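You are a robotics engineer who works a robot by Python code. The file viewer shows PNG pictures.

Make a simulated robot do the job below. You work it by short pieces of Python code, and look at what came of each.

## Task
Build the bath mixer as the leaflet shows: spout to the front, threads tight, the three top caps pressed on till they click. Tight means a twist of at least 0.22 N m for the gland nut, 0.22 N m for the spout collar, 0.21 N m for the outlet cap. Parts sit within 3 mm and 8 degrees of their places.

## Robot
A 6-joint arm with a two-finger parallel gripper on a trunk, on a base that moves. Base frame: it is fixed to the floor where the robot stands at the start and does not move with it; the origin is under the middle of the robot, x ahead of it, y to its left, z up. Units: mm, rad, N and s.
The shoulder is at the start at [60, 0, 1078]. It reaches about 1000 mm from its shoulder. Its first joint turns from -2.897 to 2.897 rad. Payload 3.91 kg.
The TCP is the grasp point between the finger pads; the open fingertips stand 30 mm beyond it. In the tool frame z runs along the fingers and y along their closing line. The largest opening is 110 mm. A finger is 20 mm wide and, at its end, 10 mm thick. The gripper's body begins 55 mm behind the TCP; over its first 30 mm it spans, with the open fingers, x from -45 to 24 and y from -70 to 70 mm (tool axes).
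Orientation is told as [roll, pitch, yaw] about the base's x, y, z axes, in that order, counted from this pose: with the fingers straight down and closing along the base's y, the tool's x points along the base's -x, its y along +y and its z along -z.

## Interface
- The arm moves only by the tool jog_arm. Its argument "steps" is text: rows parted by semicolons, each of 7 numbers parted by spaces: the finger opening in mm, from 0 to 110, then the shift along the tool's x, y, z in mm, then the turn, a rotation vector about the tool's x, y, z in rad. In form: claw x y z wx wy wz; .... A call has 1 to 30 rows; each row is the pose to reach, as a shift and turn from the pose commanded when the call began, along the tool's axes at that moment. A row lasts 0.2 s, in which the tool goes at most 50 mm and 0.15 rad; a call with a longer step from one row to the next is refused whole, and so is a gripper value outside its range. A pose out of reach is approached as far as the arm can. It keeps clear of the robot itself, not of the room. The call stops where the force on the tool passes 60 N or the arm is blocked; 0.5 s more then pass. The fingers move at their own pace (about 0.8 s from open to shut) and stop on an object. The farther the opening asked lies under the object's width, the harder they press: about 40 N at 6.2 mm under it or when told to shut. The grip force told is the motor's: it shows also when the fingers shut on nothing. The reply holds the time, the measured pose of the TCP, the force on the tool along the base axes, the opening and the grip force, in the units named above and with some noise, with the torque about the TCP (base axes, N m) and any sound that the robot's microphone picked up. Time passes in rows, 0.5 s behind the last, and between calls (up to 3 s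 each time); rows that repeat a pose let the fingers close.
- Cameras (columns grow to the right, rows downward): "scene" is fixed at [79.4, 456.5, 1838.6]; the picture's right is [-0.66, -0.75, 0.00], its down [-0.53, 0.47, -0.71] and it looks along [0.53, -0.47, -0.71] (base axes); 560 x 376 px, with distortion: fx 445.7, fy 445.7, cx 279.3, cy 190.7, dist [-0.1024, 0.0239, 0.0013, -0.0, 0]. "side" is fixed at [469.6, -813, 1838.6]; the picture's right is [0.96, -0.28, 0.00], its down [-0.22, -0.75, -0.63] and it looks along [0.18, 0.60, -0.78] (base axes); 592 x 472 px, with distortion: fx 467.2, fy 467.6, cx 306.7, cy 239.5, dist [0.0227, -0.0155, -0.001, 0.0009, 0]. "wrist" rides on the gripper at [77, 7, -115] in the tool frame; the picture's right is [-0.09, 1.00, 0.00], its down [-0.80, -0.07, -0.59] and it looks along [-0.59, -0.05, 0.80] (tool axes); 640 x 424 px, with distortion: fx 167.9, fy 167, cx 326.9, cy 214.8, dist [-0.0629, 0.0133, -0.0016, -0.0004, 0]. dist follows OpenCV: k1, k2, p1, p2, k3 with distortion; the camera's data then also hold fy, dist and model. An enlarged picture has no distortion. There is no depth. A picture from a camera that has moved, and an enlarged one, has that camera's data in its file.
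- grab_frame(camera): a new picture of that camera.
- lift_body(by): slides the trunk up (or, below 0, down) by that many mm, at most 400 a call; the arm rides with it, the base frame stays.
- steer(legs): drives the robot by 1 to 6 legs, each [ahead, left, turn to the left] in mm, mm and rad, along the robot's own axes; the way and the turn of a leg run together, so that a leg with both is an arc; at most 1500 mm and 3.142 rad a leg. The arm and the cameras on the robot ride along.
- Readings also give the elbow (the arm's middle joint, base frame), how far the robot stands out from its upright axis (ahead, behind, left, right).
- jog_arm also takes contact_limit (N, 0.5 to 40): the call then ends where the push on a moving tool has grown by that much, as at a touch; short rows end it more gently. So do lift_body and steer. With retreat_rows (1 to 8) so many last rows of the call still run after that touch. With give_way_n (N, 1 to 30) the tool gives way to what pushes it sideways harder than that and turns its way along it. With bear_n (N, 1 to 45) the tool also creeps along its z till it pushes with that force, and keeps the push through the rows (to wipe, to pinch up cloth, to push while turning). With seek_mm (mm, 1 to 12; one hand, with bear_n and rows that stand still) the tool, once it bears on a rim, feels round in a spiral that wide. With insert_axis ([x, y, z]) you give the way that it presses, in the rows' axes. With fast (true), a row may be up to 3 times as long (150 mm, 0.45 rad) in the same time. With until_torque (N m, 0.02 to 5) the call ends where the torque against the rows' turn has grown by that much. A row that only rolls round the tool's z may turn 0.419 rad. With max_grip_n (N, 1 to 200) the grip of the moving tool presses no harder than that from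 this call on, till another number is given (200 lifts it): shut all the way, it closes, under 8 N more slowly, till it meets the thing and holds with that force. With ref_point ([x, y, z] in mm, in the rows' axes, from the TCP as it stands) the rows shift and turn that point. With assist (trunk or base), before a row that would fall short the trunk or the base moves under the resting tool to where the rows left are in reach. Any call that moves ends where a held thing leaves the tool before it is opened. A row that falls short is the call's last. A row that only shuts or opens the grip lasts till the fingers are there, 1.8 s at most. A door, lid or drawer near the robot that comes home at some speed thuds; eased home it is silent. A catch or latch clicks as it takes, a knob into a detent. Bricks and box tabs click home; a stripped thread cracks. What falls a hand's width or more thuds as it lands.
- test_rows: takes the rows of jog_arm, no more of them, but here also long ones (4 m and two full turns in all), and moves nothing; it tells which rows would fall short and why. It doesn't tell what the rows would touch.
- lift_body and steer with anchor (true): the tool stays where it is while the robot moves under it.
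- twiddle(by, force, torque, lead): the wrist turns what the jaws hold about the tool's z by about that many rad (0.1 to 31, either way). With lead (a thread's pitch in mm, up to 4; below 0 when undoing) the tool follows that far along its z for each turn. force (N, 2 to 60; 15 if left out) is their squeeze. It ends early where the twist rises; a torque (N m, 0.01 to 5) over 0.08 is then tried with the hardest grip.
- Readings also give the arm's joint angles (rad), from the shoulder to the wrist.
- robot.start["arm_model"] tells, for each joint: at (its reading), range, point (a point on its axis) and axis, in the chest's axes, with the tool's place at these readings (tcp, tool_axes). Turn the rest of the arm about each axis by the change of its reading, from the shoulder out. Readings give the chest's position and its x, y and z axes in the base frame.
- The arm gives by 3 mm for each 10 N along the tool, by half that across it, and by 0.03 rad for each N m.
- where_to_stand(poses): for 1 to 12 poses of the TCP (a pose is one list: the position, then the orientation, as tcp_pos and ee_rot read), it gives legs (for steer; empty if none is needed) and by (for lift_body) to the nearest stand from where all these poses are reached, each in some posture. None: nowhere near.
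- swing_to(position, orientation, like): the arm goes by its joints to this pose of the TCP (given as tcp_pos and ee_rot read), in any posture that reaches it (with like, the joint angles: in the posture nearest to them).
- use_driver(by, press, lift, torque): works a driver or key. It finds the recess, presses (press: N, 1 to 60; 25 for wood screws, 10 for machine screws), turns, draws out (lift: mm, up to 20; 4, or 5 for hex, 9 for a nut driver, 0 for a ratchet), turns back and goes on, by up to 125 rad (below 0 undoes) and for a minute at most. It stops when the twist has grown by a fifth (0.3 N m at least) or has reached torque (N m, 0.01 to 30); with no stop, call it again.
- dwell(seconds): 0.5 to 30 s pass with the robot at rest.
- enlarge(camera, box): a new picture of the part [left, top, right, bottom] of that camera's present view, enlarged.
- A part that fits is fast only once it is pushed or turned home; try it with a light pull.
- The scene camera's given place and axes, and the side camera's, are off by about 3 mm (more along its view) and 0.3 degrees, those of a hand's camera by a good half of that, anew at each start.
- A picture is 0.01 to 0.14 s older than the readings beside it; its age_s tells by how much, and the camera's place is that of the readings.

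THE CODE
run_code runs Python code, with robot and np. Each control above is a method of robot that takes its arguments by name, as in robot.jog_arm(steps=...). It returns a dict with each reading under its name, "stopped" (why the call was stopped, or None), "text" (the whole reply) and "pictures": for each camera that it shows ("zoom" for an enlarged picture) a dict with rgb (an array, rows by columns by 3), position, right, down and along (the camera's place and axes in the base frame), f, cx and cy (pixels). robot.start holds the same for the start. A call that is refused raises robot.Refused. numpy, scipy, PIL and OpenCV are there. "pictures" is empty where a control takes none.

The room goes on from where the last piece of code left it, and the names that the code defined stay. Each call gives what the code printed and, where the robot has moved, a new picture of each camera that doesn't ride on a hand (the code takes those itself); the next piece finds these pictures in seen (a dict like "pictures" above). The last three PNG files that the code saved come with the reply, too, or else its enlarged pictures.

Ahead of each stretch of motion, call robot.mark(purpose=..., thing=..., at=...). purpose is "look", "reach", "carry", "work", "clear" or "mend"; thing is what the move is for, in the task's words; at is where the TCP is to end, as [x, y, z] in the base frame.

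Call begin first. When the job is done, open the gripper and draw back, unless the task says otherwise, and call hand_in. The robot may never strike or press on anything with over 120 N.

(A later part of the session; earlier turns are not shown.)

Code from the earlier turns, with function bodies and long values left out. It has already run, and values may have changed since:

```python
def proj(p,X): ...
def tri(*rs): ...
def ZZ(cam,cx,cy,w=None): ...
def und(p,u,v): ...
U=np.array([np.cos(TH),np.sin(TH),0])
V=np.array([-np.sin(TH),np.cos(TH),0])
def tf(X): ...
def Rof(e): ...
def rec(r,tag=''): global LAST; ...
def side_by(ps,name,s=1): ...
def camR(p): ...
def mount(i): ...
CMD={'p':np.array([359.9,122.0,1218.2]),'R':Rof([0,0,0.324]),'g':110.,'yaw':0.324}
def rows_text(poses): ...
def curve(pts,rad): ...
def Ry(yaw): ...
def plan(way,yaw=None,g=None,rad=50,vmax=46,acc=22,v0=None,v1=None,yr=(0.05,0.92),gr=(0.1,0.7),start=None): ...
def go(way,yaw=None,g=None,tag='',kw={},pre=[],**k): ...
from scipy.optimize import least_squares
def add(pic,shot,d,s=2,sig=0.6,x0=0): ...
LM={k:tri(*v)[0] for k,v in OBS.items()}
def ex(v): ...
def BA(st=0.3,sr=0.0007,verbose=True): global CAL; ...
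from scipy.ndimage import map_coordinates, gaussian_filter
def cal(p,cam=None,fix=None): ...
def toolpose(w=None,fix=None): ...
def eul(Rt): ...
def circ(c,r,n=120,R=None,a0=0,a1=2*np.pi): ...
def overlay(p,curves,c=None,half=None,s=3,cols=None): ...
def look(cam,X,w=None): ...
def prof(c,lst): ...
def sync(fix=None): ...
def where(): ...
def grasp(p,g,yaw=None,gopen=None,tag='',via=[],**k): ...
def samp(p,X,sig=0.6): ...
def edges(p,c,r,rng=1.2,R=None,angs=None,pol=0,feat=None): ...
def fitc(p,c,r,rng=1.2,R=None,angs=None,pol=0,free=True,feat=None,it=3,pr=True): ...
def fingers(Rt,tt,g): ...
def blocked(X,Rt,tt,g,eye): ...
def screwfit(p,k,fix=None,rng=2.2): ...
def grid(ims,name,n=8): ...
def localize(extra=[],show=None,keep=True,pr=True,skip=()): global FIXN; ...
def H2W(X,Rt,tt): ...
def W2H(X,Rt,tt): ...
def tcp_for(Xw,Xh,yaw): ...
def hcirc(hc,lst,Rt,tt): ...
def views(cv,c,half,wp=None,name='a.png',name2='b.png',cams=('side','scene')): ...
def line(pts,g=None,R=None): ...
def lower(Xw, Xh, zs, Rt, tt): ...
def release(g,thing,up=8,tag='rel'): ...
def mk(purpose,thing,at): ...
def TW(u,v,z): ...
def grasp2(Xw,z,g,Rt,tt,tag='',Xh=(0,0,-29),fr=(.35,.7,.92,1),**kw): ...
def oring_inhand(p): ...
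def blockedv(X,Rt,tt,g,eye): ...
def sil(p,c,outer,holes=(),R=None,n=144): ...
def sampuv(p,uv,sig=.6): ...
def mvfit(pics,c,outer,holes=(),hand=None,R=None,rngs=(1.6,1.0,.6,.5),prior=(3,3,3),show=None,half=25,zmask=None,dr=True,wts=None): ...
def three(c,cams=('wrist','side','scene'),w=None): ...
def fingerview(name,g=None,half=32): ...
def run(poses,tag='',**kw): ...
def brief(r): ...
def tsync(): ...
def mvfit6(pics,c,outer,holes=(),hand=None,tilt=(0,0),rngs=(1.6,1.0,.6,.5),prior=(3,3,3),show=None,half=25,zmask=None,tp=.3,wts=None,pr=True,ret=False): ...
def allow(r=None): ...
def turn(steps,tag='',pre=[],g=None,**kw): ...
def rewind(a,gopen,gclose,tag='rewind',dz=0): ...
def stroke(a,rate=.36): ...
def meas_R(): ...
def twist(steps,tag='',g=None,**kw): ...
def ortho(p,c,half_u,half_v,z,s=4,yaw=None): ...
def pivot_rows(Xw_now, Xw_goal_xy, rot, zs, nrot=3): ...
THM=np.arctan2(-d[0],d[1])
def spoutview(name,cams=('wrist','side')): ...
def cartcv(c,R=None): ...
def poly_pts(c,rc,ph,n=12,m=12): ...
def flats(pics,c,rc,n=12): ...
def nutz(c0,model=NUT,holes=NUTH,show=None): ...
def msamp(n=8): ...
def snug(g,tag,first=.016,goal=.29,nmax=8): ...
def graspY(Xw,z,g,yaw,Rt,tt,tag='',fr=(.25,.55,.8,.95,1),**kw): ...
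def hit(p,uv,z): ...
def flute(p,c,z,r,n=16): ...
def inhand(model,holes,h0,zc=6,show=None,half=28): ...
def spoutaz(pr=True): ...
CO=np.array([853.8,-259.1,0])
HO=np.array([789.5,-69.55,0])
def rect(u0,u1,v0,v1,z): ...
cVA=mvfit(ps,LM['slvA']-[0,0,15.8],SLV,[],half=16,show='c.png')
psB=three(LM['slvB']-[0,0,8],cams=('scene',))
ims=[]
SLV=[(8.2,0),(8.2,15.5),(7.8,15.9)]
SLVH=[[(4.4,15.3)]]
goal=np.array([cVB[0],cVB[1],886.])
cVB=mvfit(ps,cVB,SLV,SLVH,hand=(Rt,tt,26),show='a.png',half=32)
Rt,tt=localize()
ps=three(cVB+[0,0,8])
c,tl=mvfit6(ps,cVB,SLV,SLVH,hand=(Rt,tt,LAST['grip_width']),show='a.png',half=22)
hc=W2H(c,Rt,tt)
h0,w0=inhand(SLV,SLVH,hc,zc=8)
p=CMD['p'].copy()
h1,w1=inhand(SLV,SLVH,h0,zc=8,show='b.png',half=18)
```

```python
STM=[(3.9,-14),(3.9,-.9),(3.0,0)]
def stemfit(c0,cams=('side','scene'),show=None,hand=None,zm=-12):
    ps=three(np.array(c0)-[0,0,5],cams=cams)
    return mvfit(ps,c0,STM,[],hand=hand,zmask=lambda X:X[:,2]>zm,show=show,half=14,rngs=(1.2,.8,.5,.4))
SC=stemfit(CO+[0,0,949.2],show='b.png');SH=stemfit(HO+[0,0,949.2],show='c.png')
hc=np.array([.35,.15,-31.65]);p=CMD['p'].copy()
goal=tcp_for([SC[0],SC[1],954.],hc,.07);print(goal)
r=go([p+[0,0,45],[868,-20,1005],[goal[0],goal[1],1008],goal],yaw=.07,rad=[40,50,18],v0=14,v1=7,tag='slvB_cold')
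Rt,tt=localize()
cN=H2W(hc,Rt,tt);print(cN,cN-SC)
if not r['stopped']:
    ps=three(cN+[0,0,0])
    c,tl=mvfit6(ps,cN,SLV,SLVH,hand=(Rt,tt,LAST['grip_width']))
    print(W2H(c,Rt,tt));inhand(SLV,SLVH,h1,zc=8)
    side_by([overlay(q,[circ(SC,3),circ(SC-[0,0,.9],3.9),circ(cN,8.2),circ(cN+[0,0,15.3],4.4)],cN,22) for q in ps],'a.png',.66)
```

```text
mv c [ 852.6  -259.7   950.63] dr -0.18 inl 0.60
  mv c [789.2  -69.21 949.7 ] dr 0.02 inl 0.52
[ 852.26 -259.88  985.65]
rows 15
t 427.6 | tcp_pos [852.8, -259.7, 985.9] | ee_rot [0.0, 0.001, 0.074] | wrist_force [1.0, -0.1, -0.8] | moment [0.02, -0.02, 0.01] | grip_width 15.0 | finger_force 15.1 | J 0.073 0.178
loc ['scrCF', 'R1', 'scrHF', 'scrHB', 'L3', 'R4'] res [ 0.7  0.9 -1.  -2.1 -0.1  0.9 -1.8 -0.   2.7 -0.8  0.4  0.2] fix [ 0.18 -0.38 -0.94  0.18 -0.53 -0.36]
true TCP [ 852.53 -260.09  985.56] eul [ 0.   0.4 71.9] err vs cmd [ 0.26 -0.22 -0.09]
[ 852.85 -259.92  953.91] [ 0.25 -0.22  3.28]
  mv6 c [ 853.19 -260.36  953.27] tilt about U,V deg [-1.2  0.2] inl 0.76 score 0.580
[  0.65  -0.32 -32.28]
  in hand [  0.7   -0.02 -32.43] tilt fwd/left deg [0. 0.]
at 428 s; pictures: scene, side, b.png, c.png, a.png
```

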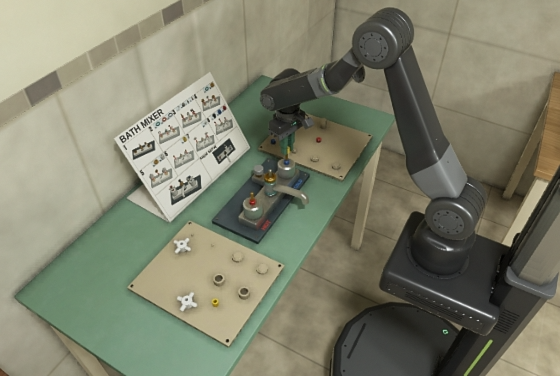

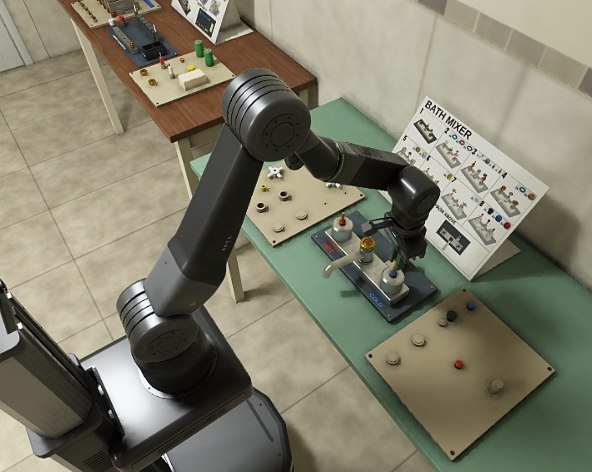

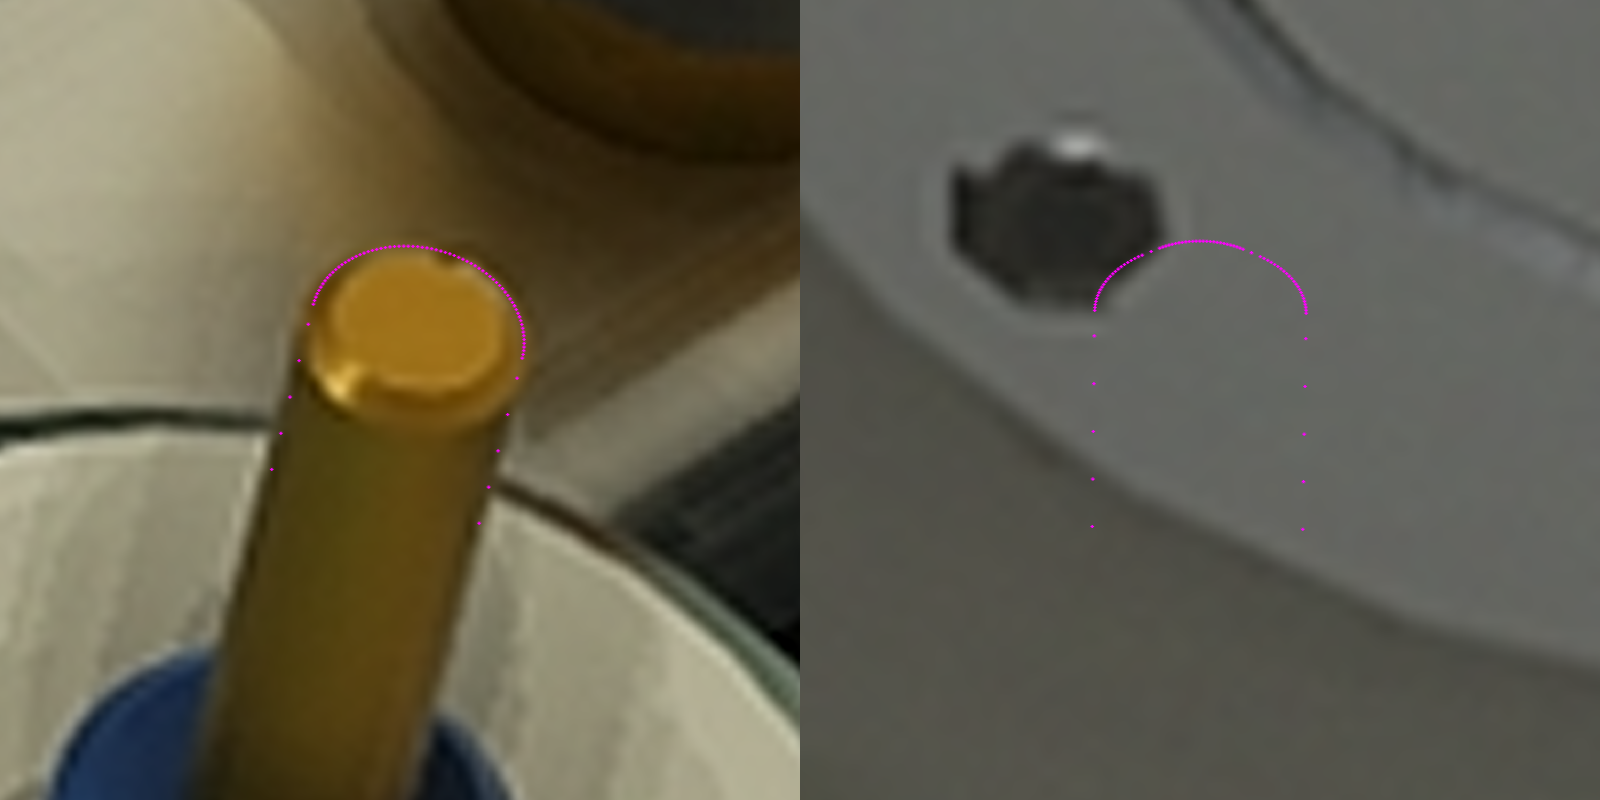

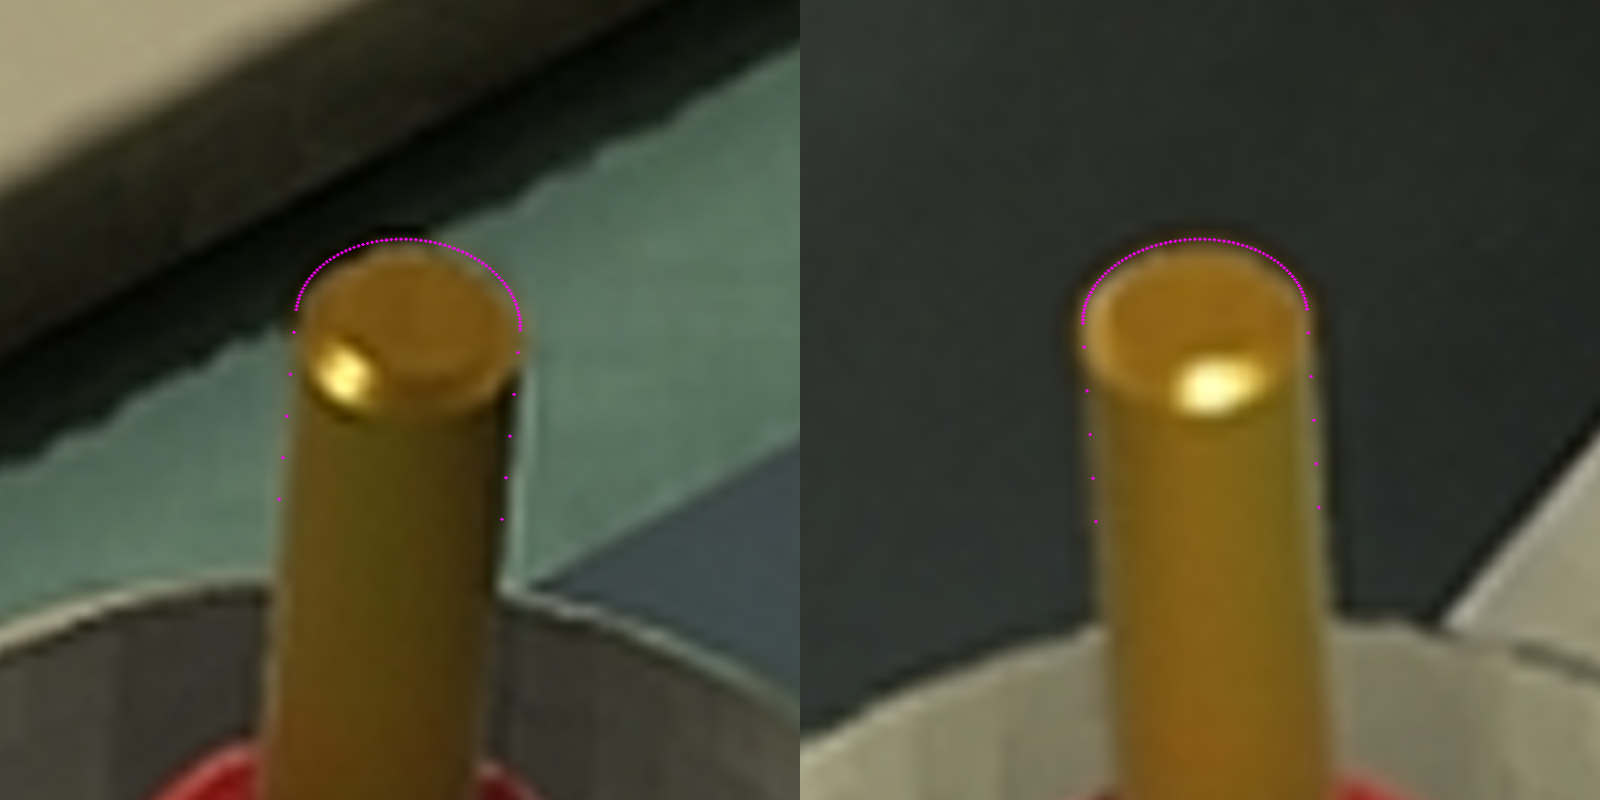

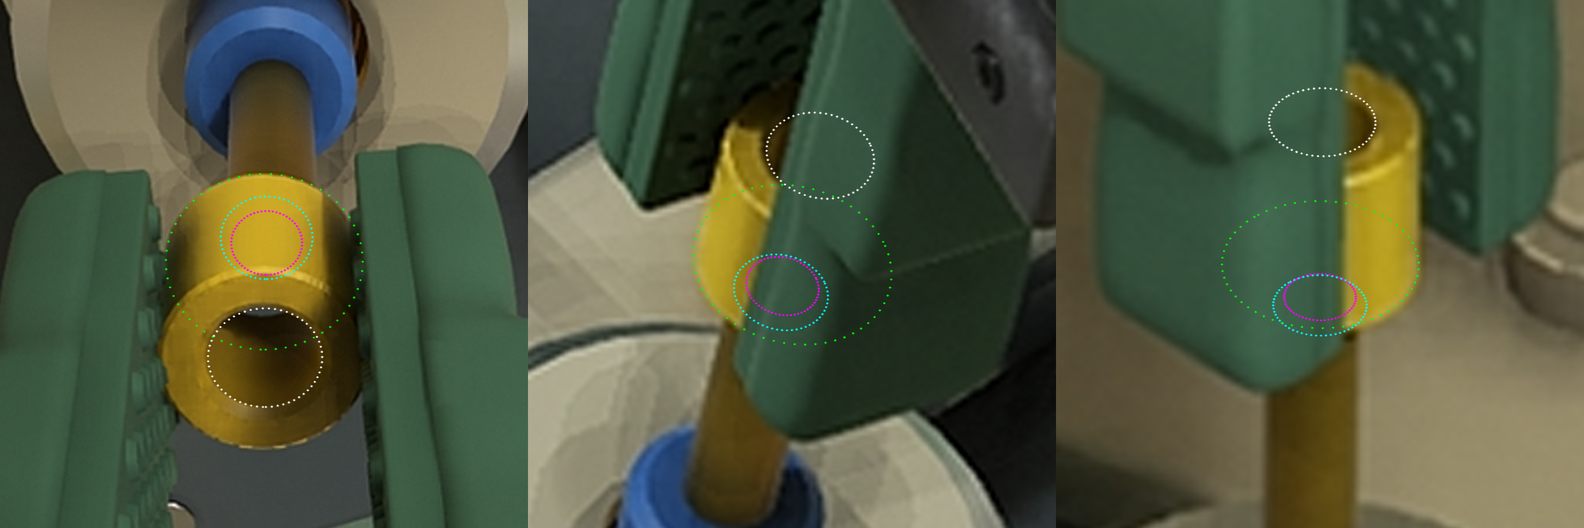

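```python
def shank(c0,z0,z1,r=3.9,cams=('wrist','side','scene'),hand=None,show=None,ps=None):
    c=np.array([c0[0],c0[1],z1],float)
    ps=ps or three([c0[0],c0[1],(z0+z1)/2],cams=cams)
    return mvfit(ps,c,[(r,z0-z1-6),(r,6)],[],hand=hand,prior=(3,3,.001),zmask=lambda X:(X[:,2]>z0-z1)&(X[:,2]<0),show=show,half=16,rngs=(1.4,.8,.5,.4))
s=shank([853.13,-258.94],924,937,hand=(Rt,tt,LAST['grip_width']),show='a.png')
for k in range(3):
    q=three([s[0],s[1],930])[k]
    s1=shank(s,924,937,ps=[q],hand=(Rt,tt,LAST['grip_width']))
print('sleeve',c)
```

```text
mv c [ 853.01 -259.13  937.  ] dr -0.03 inl 0.69
  mv c [ 852.83 -259.17  937.  ] dr 0.15 inl 0.83
  mv c [ 853.12 -259.2   937.  ] dr -0.00 inl 0.67
  mv c [ 852.89 -259.28  937.  ] dr -0.21 inl 0.83
sleeve [ 853.19 -260.36  953.27]
at 428 s; pictures: a.png
```

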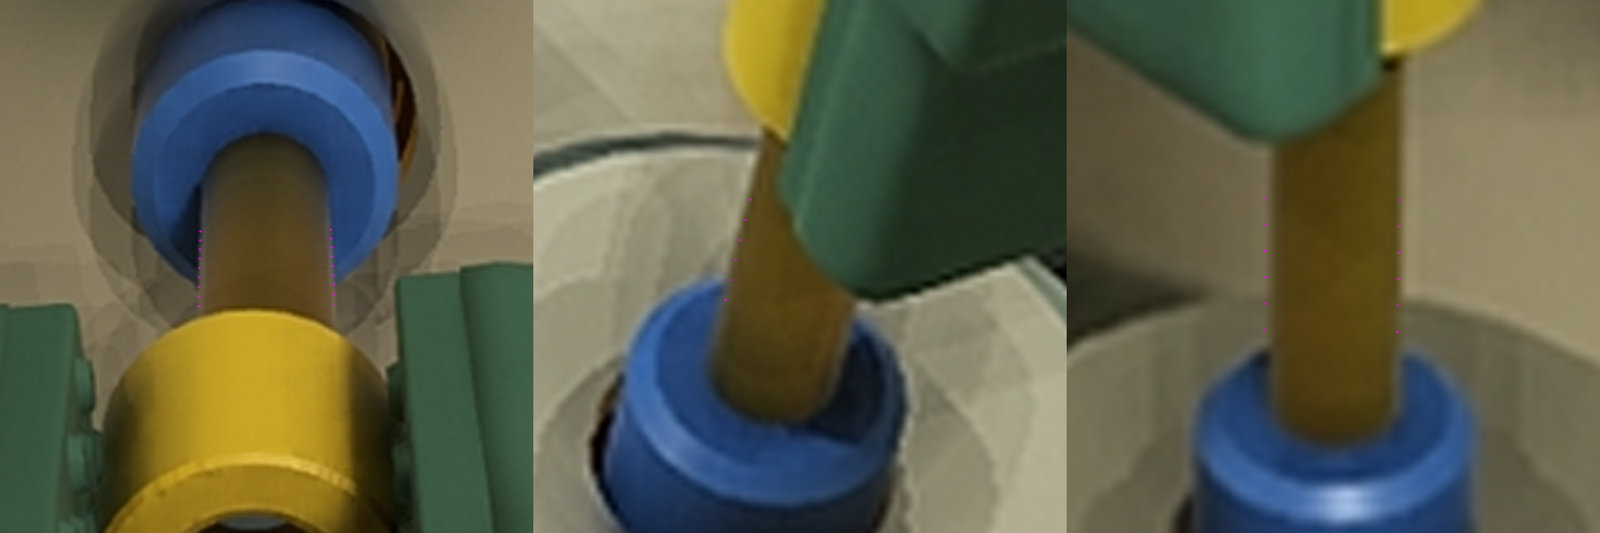

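```python
SC=np.array([853.0,-259.1,949.4])
hc=np.array([.55,-.05,-32.1]);tsync();z0=tt[2]
cN=H2W(hc,Rt,tt);tg=cN+(SC-cN)*.8
zs=[z0-d for d in (.8,2,3.2,4.4,5.8,8,12,17,22,27,31,33.5,35,36,37,38)]
r=run(lower(tg,hc,zs,Rt,tt),'slvB_set',contact_limit=3.5)
Rt,tt=localize()
cN=H2W(hc,Rt,tt);print(cN)
ps=three(cN+[0,0,8])
c,tl=mvfit6(ps,cN,SLV,SLVH,hand=(Rt,tt,LAST['grip_width']),show='a.png',half=26)
print(W2H(c,Rt,tt))
```

```text
xy corr [-0.05  0.8 ]
t 429.6 | tcp_pos [853.2, -258.2, 980.9] | ee_rot [0.0, 0.001, 0.074] | wrist_force [0.5, -0.2, -0.2] | moment [-0.01, 0.0, -0.01] | grip_width 14.8 | finger_force 15.1 | J 0.07 0.182
   >> stopped in row 7: the force on the tool changed by as much as was asked; the commanded pose now lies on the row's line, as far along as the tool got
  rej L3 [4.97 0.72 2.41]
loc ['scrCF', 'R1', 'scrHF', 'scrHB', 'R4'] res [ 0.7  0.9 -0.8 -2.2 -0.1  0.  -0.3  0.2  0.6  0.3] fix [-0.11 -0.33 -1.65  2.52  0.59  0.86]
true TCP [ 852.04 -258.37  979.98] eul [-0.1  1.3 71.9] err vs cmd [-0.43  0.92  6.42]
[ 852.55 -258.39  947.88]
  mv6 c [ 852.72 -258.55  947.91] tilt about U,V deg [-1.  -0.5] inl 0.72 score 0.579
[  0.71  -0.22 -32.07]
at 430 s; pictures: scene, side, a.png
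```

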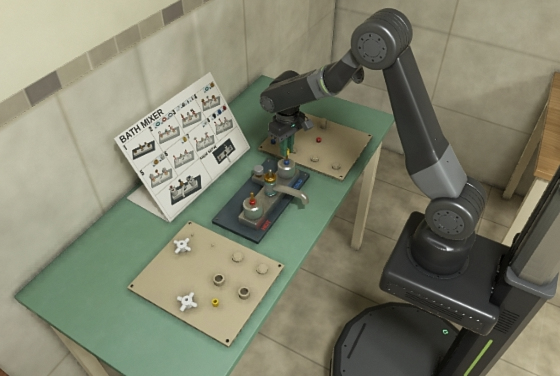

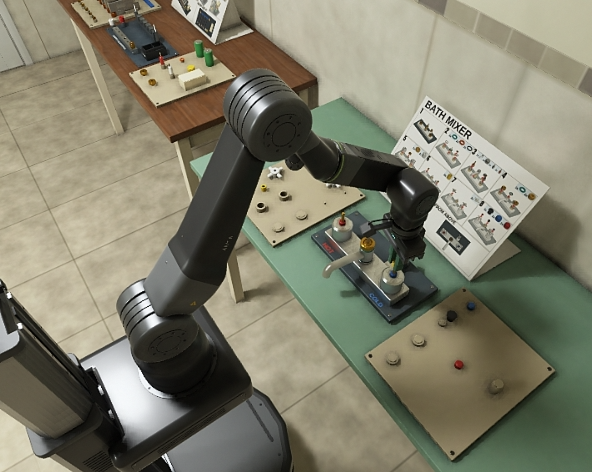

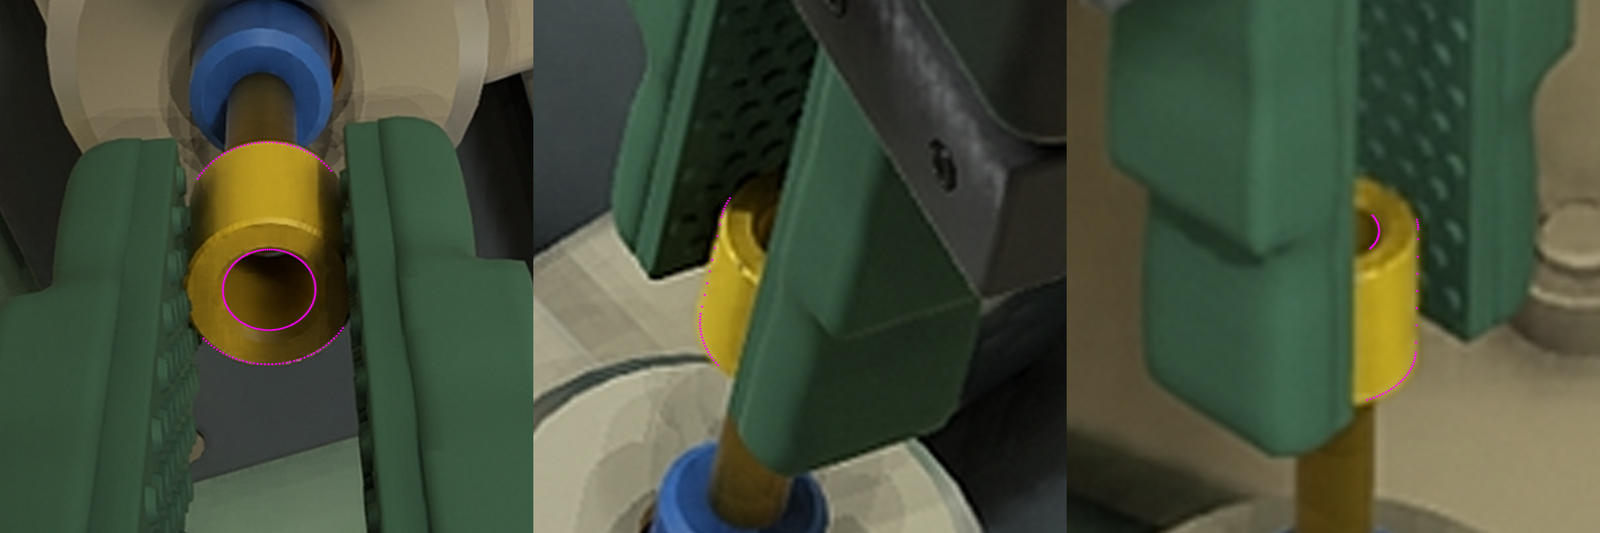

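```python
hc=np.array([.62,-.12,-32.1]);tsync();z0=tt[2]
cN=H2W(hc,Rt,tt);tg=cN+(SC-cN)*.9
zs=[z0-d for d in (.2,1,2.2,4,7,12,17,22,25.5,28,29.5,30.5,31.5,32.5)]
r=run(lower(tg,hc,zs,Rt,tt),'slvB_set2',contact_limit=4.5)
Rt,tt=localize()
cN=H2W(hc,Rt,tt);print(cN)
ps=three(cN+[0,0,8])
c,tl=mvfit6(ps,cN,SLV,SLVH,hand=(Rt,tt,LAST['grip_width']),show='a.png',half=26)
print(W2H(c,Rt,tt))
```

```text
xy corr [ 0.34 -0.58]
t 432.7 | tcp_pos [852.1, -259.0, 952.2] | ee_rot [0.0, 0.001, 0.074] | wrist_force [0.5, 0.2, 0.2] | moment [0.01, -0.02, 0.01] | grip_width 14.8 | finger_force 15.2 | J 0.072 0.18
   >> stopped in row 13: the force on the tool changed by as much as was asked; the commanded pose now lies on the row's line, as far along as the tool got
loc ['scrCF', 'R1', 'scrHF', 'scrHB', 'L3', 'R4'] res [ 0.3  0.8 -0.8 -2.5  0.1  0.4 -0.2  0.1 -0.2 -0.3  0.7  0.6] fix [ 0.9  -0.73 -0.48  2.28 -0.02 -0.62]
true TCP [ 852.45 -259.06  951.38] eul [ 0.   2.2 71.9] err vs cmd [ 0.07 -0.1   2.9 ]
[ 853.01 -259.13  919.28]
  mv6 c [ 852.6  -259.09  919.55] tilt about U,V deg [-0.6 -0.1] inl 0.60 score 0.540
[  0.21  -0.05 -31.83]
at 433 s; pictures: scene, side, a.png
```

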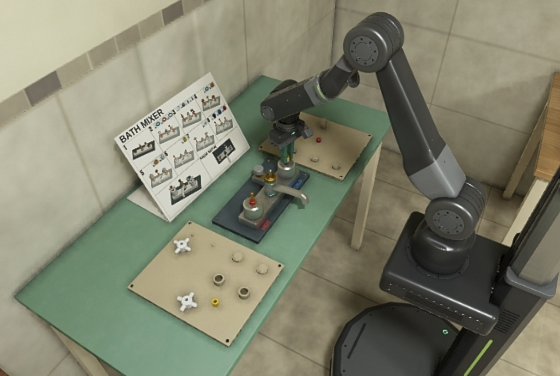

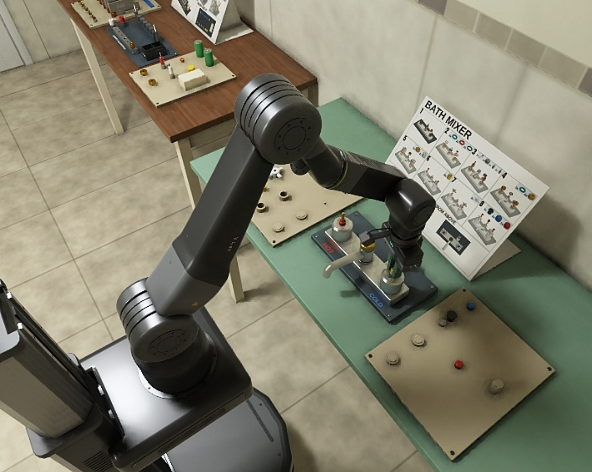

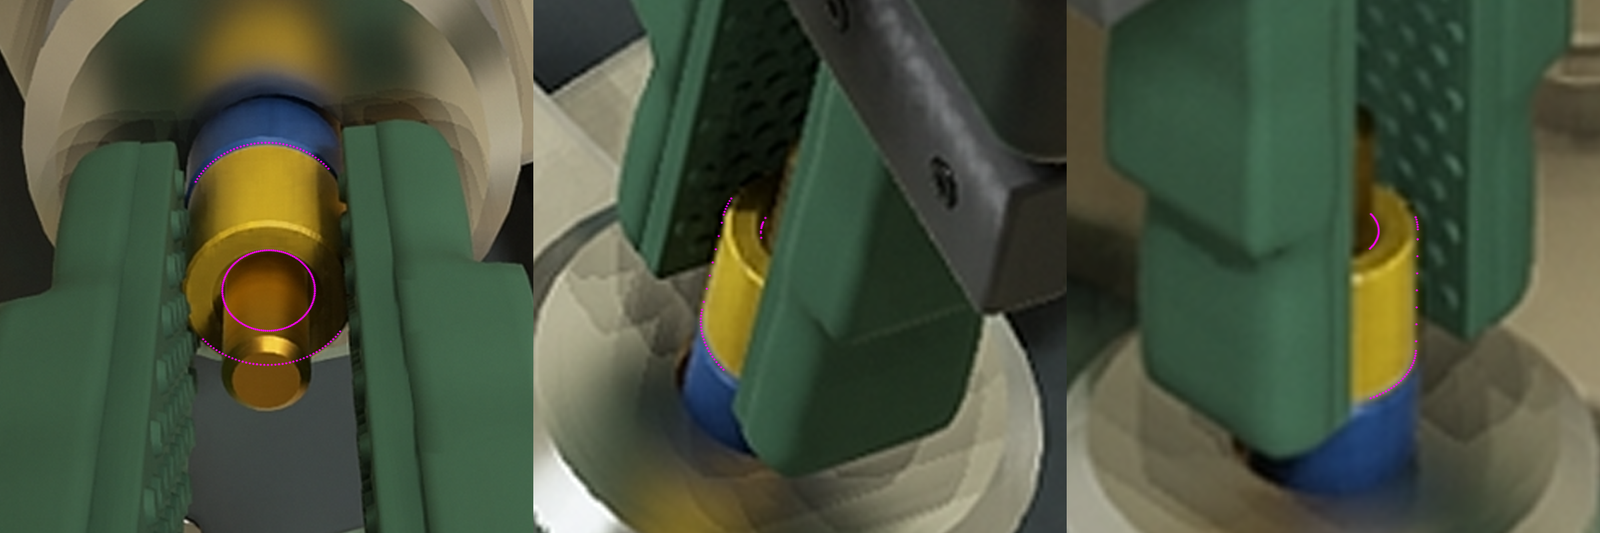

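```python
tsync();release(26,'sleeve',up=10)
Rt,tt=localize(pr=False)
c,tl=mvfit6(three(c+[0,0,8]),c,SLV,SLVH,hand=(Rt,tt,LAST['grip_width']));VC=c.copy()
CMD['R']=meas_R();CMD['yaw']=eul(CMD['R'])[2];tsync();print(eul(CMD['R']))
p=CMD['p'].copy();goal=np.array([cVA[0],cVA[1],886.])
mk('reach','sleeve',[cVA[0],cVA[1],863.3])
r=go([p+[0,0,42],[765,-80,1000],[goal[0],goal[1],950],goal],yaw=0.07,g=26,rad=[18,70,45],v1=14,tag='hov_slvA')
Rt,tt=localize()
ps=three(cVA+[0,0,8])
cVA=mvfit(ps,cVA,SLV,SLVH,hand=(Rt,tt,26),show='a.png',half=32)
print(W2H(cVA,Rt,tt))
```

```text
t 434.0 | tcp_pos [852.2, -258.7, 961.8] | ee_rot [0.0, 0.001, 0.074] | wrist_force [-0.2, -0.1, 0.7] | moment [-0.01, 0.0, 0.02] | grip_width 26.0 | finger_force 0.0 | J 0.07 0.18
  mv6 c [ 852.58 -258.94  919.38] tilt about U,V deg [ 0.1 -1. ] inl 0.52 score 0.509
[0.   0.   0.07]
rows 16
t 437.6 | tcp_pos [635.6, 186.0, 885.9] | ee_rot [-0.002, 0.003, 0.074] | wrist_force [-0.1, -0.6, 1.1] | moment [0.0, 0.03, 0.02] | grip_width 26.0 | finger_force 0.1 | J -0.817 1.066
loc ['L1', 'L4', 'scrHF', 'scrCF'] res [-0.2 -0.7  1.3  1.  -0.5  0.7 -0.6 -1. ] fix [-0.21  0.8   0.13 -2.44  1.26  0.78]
true TCP [634.74 185.92 884.92] eul [-2.5  0.6 72.3] err vs cmd [ 1.82  0.69 -1.08]
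  mv c [632.37 185.33 831.68] dr -0.18 inl 0.60
[ -2.38  -0.28 -53.25]
at 438 s; pictures: scene, side, a.png
```

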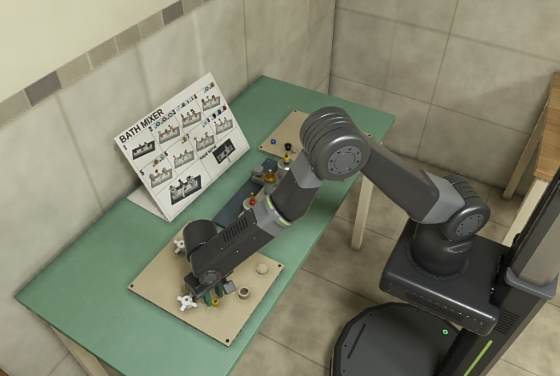

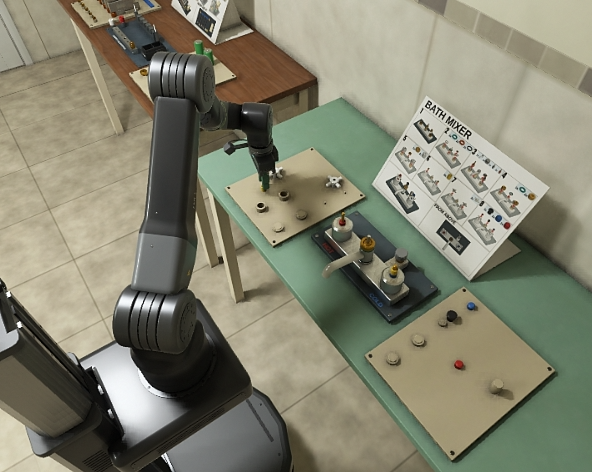

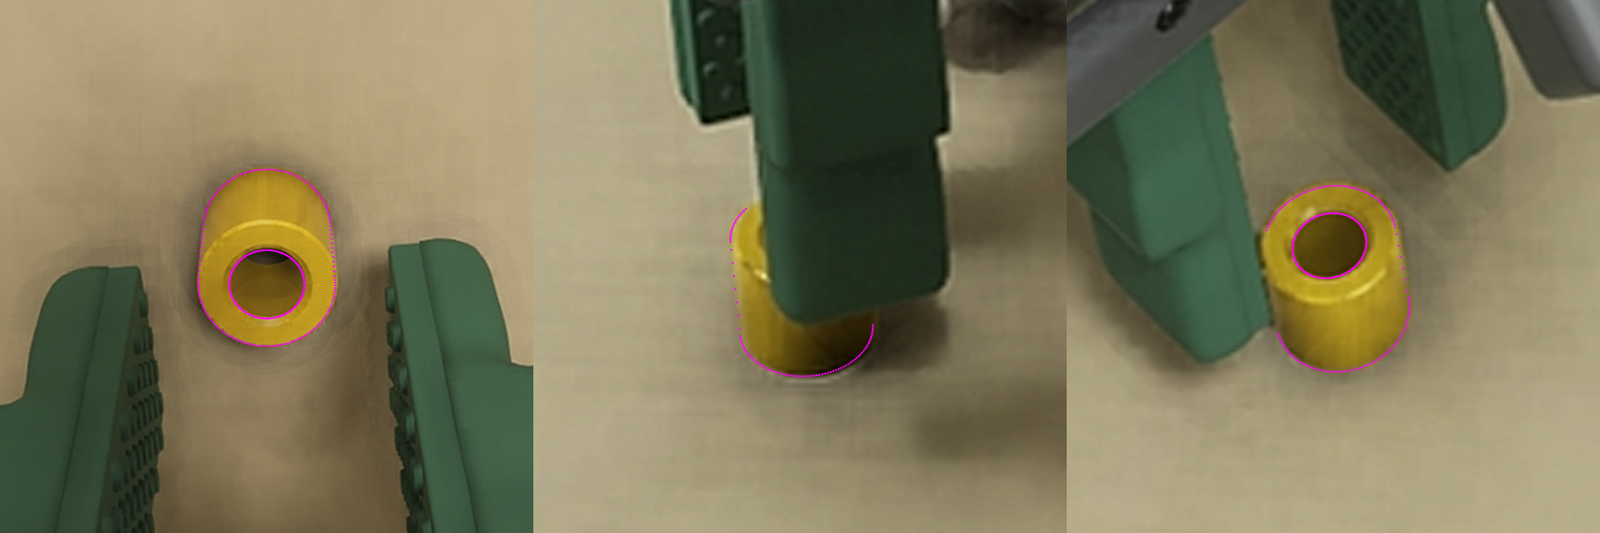

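```python
r=graspY(cVA,863.2,12.4,.0723,Rt,tt,'grasp_slvA')
Rt,tt=localize()
ps=three(cVA+[0,0,8])
c,tl=mvfit6(ps,cVA,SLV,SLVH,hand=(Rt,tt,LAST['grip_width']))
hc=W2H(c,Rt,tt);print(hc)
h0,w0=inhand(SLV,SLVH,hc,zc=8)
tsync();p=CMD['p'].copy()
mk('carry','sleeve',tcp_for([SH[0],SH[1],919.4],hc,.07))
r=run(line([p+[0,0,2.5],p+[0,0,7],p+[0,0,11],p+[0,0,12]]),'slvA_lift')
h1,w1=inhand(SLV,SLVH,h0,zc=8,show='b.png',half=18)
if np.linalg.norm(h1-h0)<.6 and not r['stopped']:
    hc=.5*(hc+h1);p=CMD['p'].copy()
    goal=tcp_for([SH[0],SH[1],953.5],hc,.07);print(goal)
    r=go([p+[0,0,45],[755,-14,1003],[goal[0],goal[1],1005],goal],yaw=.07,rad=[40,35,17],v0=14,v1=7,tag='slvA_hot')
    Rt,tt=localize()
    cN=H2W(hc,Rt,tt);print(cN,cN-SH)
    if not r['stopped']:
        ps=three(cN+[0,0,0])
        c,tl=mvfit6(ps,cN,SLV,SLVH,hand=(Rt,tt,LAST['grip_width']))
        print(W2H(c,Rt,tt));h2,_=inhand(SLV,SLVH,h1,zc=8)
        s=shank(SH,924,937,hand=(Rt,tt,LAST['grip_width']))
        side_by([overlay(q,[circ([s[0],s[1],949.4],3),circ([s[0],s[1],930],3.9),circ(c,8.2),circ(c+[0,0,15.3],4.4)],cN-[0,0,5],25) for q in ps],'a.png',.66)
```

```text
t 440.0 | tcp_pos [631.1, 184.7, 864.0] | ee_rot [0.004, -0.001, 0.075] | wrist_force [0.8, 0.4, -0.1] | moment [-0.01, 0.0, 0.0] | grip_width 15.6 | finger_force 19.1 | J -0.822 1.073
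loc ['L1', 'L4', 'scrHF', 'scrCF'] res [-0.2 -0.6  1.2  1.4 -0.9 -0.  -0.5 -0.6] fix [-0.22 -0.33 -0.15 -2.53 -0.17  0.04]
true TCP [631.38 185.12 864.01] eul [-0.1 -4.3 72.4] err vs cmd [-0.99 -0.21  0.81]
  mv6 c [632.34 185.28 834.05] tilt about U,V deg [ 0.  -1.5] inl 0.74 score 0.372
[  0.84   0.09 -29.96]
  in hand [  1.05   0.1  -30.6 ] tilt fwd/left deg [ 0.4 -1.2]
t 441.0 | tcp_pos [631.9, 183.5, 877.5] | ee_rot [0.004, -0.001, 0.075] | wrist_force [0.0, -1.2, -0.6] | moment [-0.04, -0.02, 0.03] | grip_width 15.6 | finger_force 19.4 | J -0.822 1.073
  in hand [  1.17   0.1  -30.83] tilt fwd/left deg [ 0.8 -1. ]
[788.2  -69.38 983.9 ]
rows 13
t 443.9 | tcp_pos [787.9, -71.9, 984.6] | ee_rot [0.006, 0.002, 0.064] | wrist_force [-0.6, -0.9, -0.5] | moment [0.01, 0.02, -0.01] | grip_width 15.6 | finger_force 19.6 | J -0.305 0.562
loc ['scrHF', 'scrHB', 'scrCF', 'R1', 'L2'] res [ 0.7 -0.2 -0.6  0.5 -2.1 -0.2  0.9  0.1 -0.1 -0.2] fix [ 0.16 -0.24 -1.41 -1.56  0.65  1.34]
true TCP [787.59 -72.01 983.44] eul [ 3.2 -0.6 63.8] err vs cmd [-0.61 -2.63 -0.46]
[788.6  -71.75 953.04] [-0.6  -2.54  3.35]
  mv6 c [788.87 -71.89 951.68] tilt about U,V deg [0.6 0.7] inl 0.78 score 0.578
[  1.27  -0.07 -31.76]
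  in hand [  1.6    0.13 -31.96] tilt fwd/left deg [1.3 0.3]
  mv c [789.17 -69.28 937.  ] dr 0.18 inl 0.67
at 444 s; pictures: scene, side, b.png, a.png
```

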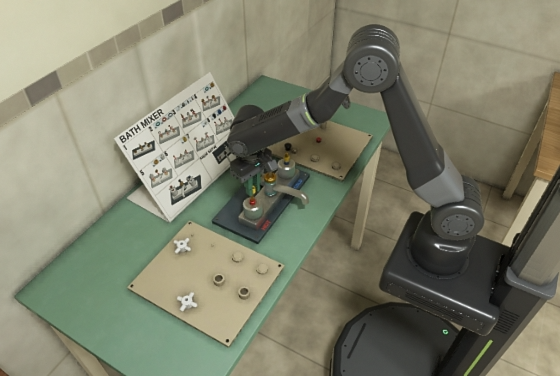

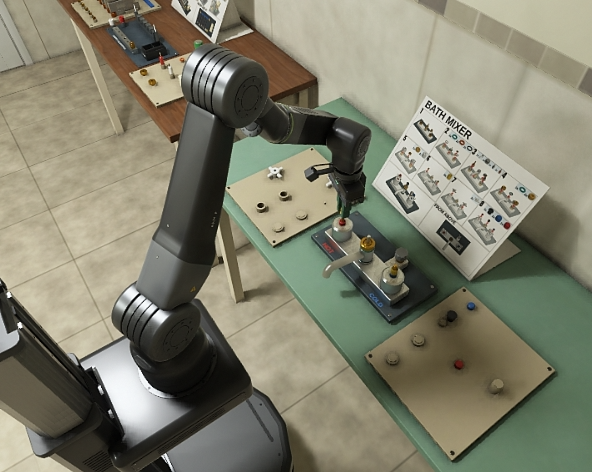

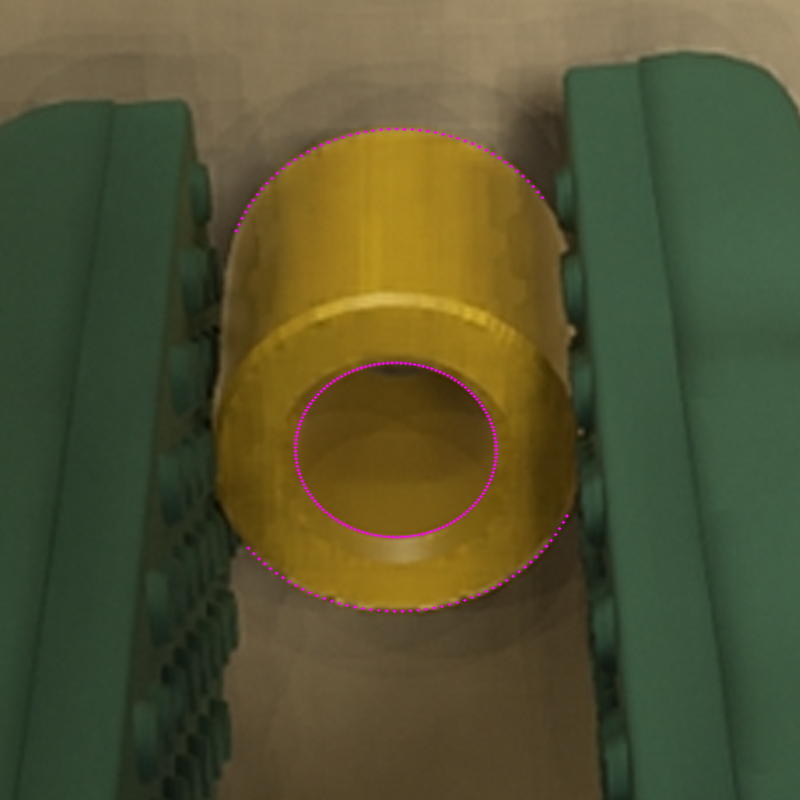

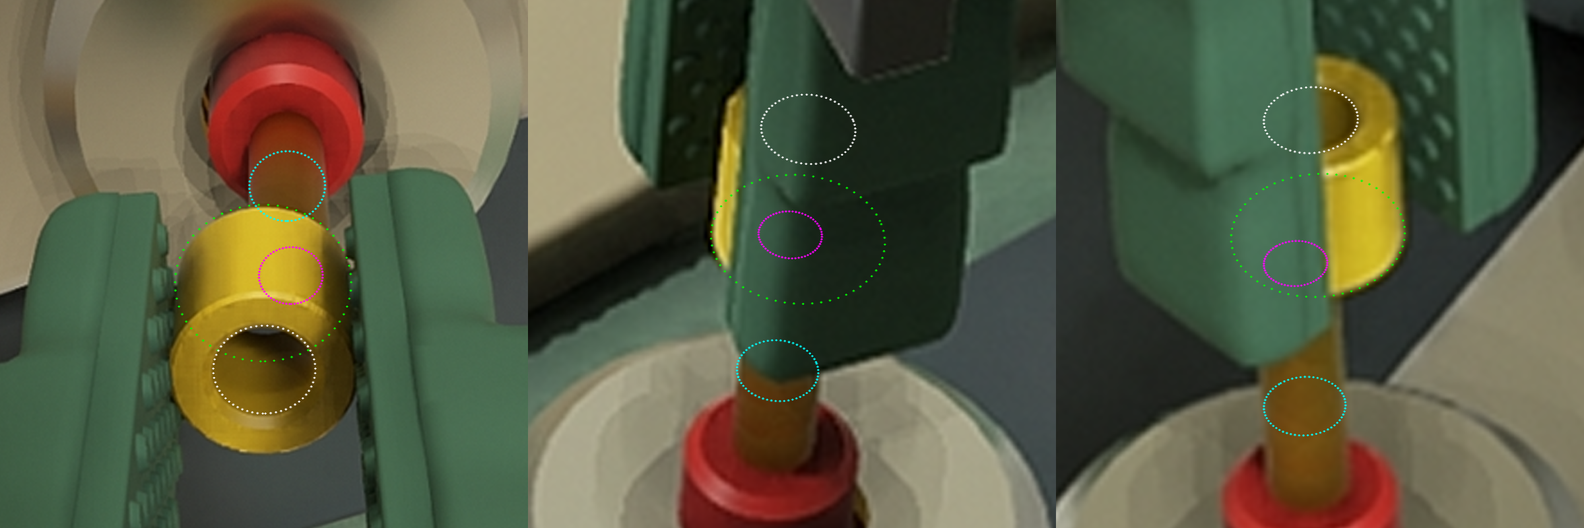

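```python
SH=np.array([789.18,-69.25,949.4])
hc=np.array([1.35,0,-31.8]);tsync();z0=tt[2]
cN=H2W(hc,Rt,tt);tg=SH-[.25,1.15,0]
zs=[z0-d for d in (.2,.8,1.7,2.8,4.2,6,9,14,19,24,28,30.5,32,33,34,35)]
r=run(lower(tg,hc,zs,Rt,tt),'slvA_set',contact_limit=4.5)
Rt,tt=localize()
cN=H2W(hc,Rt,tt);print(cN)
ps=three(cN+[0,0,8])
c,tl=mvfit6(ps,cN,SLV,SLVH,hand=(Rt,tt,LAST['grip_width']),show='a.png',half=26)
print(W2H(c,Rt,tt))
```

```text
xy corr [-0.02  1.42]
t 447.8 | tcp_pos [787.9, -69.3, 951.5] | ee_rot [0.006, 0.001, 0.064] | wrist_force [-0.1, 0.3, 0.2] | moment [0.02, -0.02, 0.0] | grip_width 15.6 | finger_force 19.5 | J -0.309 0.565
   >> stopped in row 16: the force on the tool changed by as much as was asked; the commanded pose now lies on the row's line, as far along as the tool got
loc ['scrHF', 'scrHB', 'scrCF', 'R1', 'L2'] res [ 0.8 -0.4 -0.7  0.6 -2.2  0.2  0.8 -0.  -0.1 -0.5] fix [-1.54 -0.6  -0.95 -0.34 -0.42 -0.51]
true TCP [787.47 -69.63 950.89] eul [ 3.7 -0.5 63.5] err vs cmd [-0.1   0.96  2.45]
[788.83 -69.42 919.09]
  mv6 c [788.66 -69.64 919.32] tilt about U,V deg [-0.7 -0.2] inl 0.57 score 0.542
[  1.16  -0.2  -31.57]
at 448 s; pictures: scene, side, a.png
```

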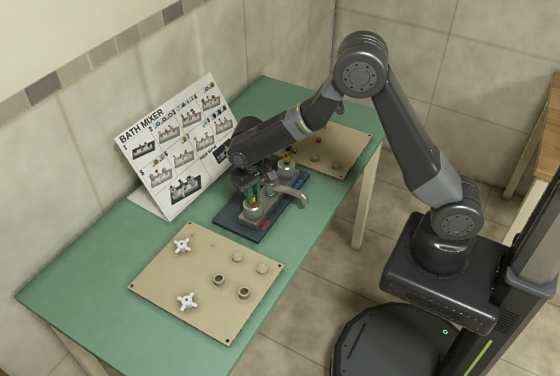

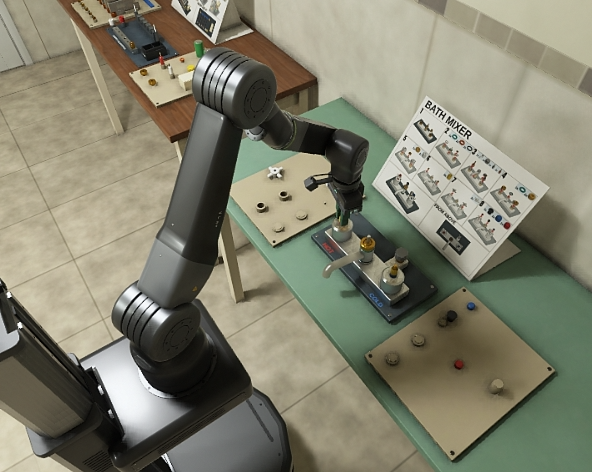

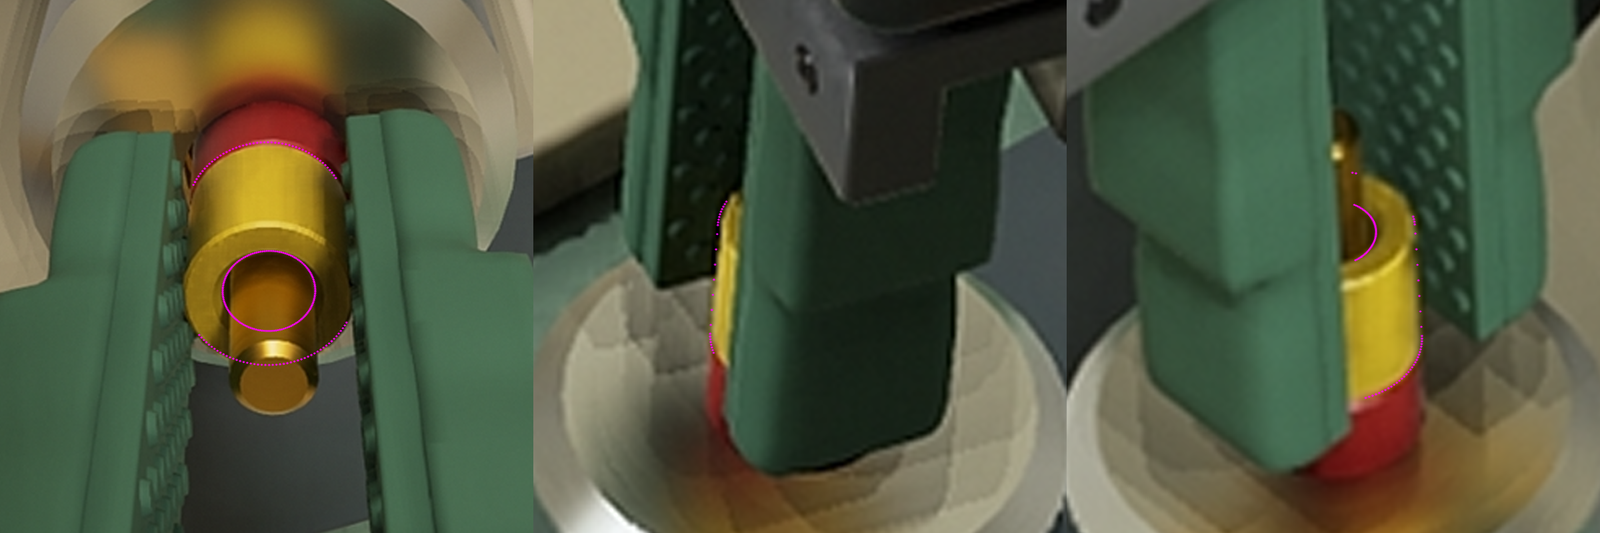

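```python
tsync();release(26,'sleeve',up=10)
Rt,tt=localize(pr=False)
c,tl=mvfit6(three(c+[0,0,8]),c,SLV,SLVH,hand=(Rt,tt,LAST['grip_width']));VH=c.copy()
def armR(a): return np.array([[-np.sin(a),0,np.cos(a)],[np.cos(a),0,np.sin(a)],[0,1,0]])
HG=dict(za=-6.5,ra=5.3,L=27.3,L2=30,r2=2.8,rt=12.1,rh=4.45)
def hdlfit(ps,c,yaw,hand=None,show=None,free=False,tilt=(0,0),rngs=(1.8,1.,.6,.45),half=36,tp=.3):
    # c: centre of the top face
    x=np.r_[c,yaw,tilt,[HG[k] for k in('za','ra','L','rt','rh')]].astype(float);x0=x.copy()
    def pts(p,x):
        c=x[:3];T=ex([x[4],x[5],0]);za,ra,L,rt,rh=x[6:];out=[]
        for k in range(4):
            a=x[3]+k*np.pi/2;R=T@armR(a);ca=c+T@[0,0,za]
            X,N=sil(p,ca,[(ra,10),(ra,L),(HG['r2'],L+2.7)],(),R,n=72);loc=(X-ca)@R
            # hidden by the hub?
            d=p['position']-X;d/=np.linalg.norm(d,axis=1)[:,None];vis=loc[:,2]>15.5
            for t in np.arange(1,26,1.5):
                Y=(X+d*t-c)@T;vis&=~((np.hypot(Y[:,0],Y[:,1])<14.6)&(Y[:,2]<.3)&(Y[:,2]>-20))
            for q,n,l in zip(X[vis],N[vis],loc[vis]): out.append((k,l,n))
        for j,r in((4,rt),(5,rh)):
            aa=np.linspace(0,2*np.pi,90,endpoint=False);E=np.c_[np.cos(aa),np.sin(aa),0*aa];X=c+(E*r)@T.T
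            t=proj(p,c+(np.c_[np.cos(aa+.01),np.sin(aa+.01),0*aa]*r)@T.T)-proj(p,X);t/=np.linalg.norm(t,axis=1)[:,None]
            for e,n in zip(E,t): out.append((j,e,np.array([n[1],-n[0]])))
        return np.array([o[0] for o in out]),np.array([o[1] for o in out]),np.array([o[2] for o in out])
    def world(K,Lc,x,xr):
        c=x[:3];T=ex([x[4],x[5],0]);X=np.zeros((len(K),3))
        for k in range(4):
            m=K==k;l=Lc[m].copy();l[:,:2]*=x[7]/xr[7];l[:,2]+=x[8]-xr[8];X[m]=c+T@[0,0,x[6]]+l@(T@armR(x[3]+k*np.pi/2)).T
        for j in(4,5): m=K==j;X[m]=c+(Lc[m]*x[5+j])@T.T
        return X
    for rng in rngs:
        A=[];b=[];W=[];dbg=[]
        for p in ps:
            K,Lc,N=pts(p,x);X=world(K,Lc,x,x)
            if hand is not None: m=~blockedv(X,*hand,p['position']);K,Lc,N,X=K[m],Lc[m],N[m],X[m]
            dbg.append(X)
            if len(X)<5: continue
            uv=proj(p,X);k=p['f']/((x[:3]-p['position'])@p['along']);s=np.linspace(-rng,rng,41)*k
            I=np.log(sampuv(p,uv[:,None]+s[None,:,None]*N[:,None])+12)
            G=np.linalg.norm(np.gradient(gaussian_filter(I,(0,1,0)),axis=1),axis=2)/(s[1]-s[0])
            i=G[:,1:-1].argmax(1)+1;g=G[np.arange(len(i)),i];ok=(i>1)&(i<39)
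            st=np.r_[.1,.1,.1,.005,.005,.005,.1,.1,.1,.1,.1]
            J=np.stack([((proj(p,world(K,Lc,x+e*st,x))-uv)*N).sum(1)/st[j] for j,e in enumerate(np.eye(11))],1)/k
            A.append(J);b.append(s[i]/k);W.append(np.sqrt(np.clip(g/.1,0,1))*ok*np.sqrt(150/max(len(X),150)))
        A=np.concatenate(A);b=np.concatenate(b);W=np.concatenate(W)
        pri=np.r_[1,1,1,.2,tp,tp,[1 if free else .003]*5]
        so=least_squares(lambda d:np.r_[W*(A@d-b)/.15,(x+d-x0)/pri],np.zeros(11),loss='cauchy' if False else 'soft_l1',x_scale=st)
        x=x+so.x
    t3=np.r_[x[4:6],0]
    print('  handle top',x[:3].round(2),'yaw-THM %.1f deg'%(((np.degrees(x[3]-THM)+45)%90)-45),'tilt U,V',np.degrees([t3@U,t3@V]).round(1),x[6:].round(2) if free else '','inl %.2f'%((abs(A@so.x-b)<.2)[W>.02].mean()))
    if free: HG.update(zip(('za','ra','L','rt','rh'),x[6:]))
    if show: side_by([overlay(p,[np.repeat(d,2,0)] if len(d) else [],x[:3]-[0,0,6],half,cols=[(255,0,255)]) for p,d in zip(ps,dbg)],show,2/len(ps) if len(ps)>2 else 1)
    return x[:3],x[3],x[4:6]
ps=three(LM['hdlA']-[0,0,8],cams=('side','scene'))
cHA,yHA,_=hdlfit(ps,LM['hdlA'],THM+.1,free=True,tp=.002,show='a.png')
```

```text
t 449.1 | tcp_pos [787.8, -70.7, 961.8] | ee_rot [0.004, 0.002, 0.064] | wrist_force [0.2, 0.5, -1.0] | moment [0.01, -0.02, 0.02] | grip_width 25.7 | finger_force 0.0 | J -0.309 0.565
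  mv6 c [788.72 -69.14 919.65] tilt about U,V deg [ 0.2 -0.8] inl 0.49 score 0.518
  handle top [681.68 238.92 851.61] yaw-THM 6.1 deg tilt U,V [0.2 0.1] [-9.05  5.5  26.42 12.15  4.21] inl 0.71
at 449 s; pictures: scene, side, a.png
```

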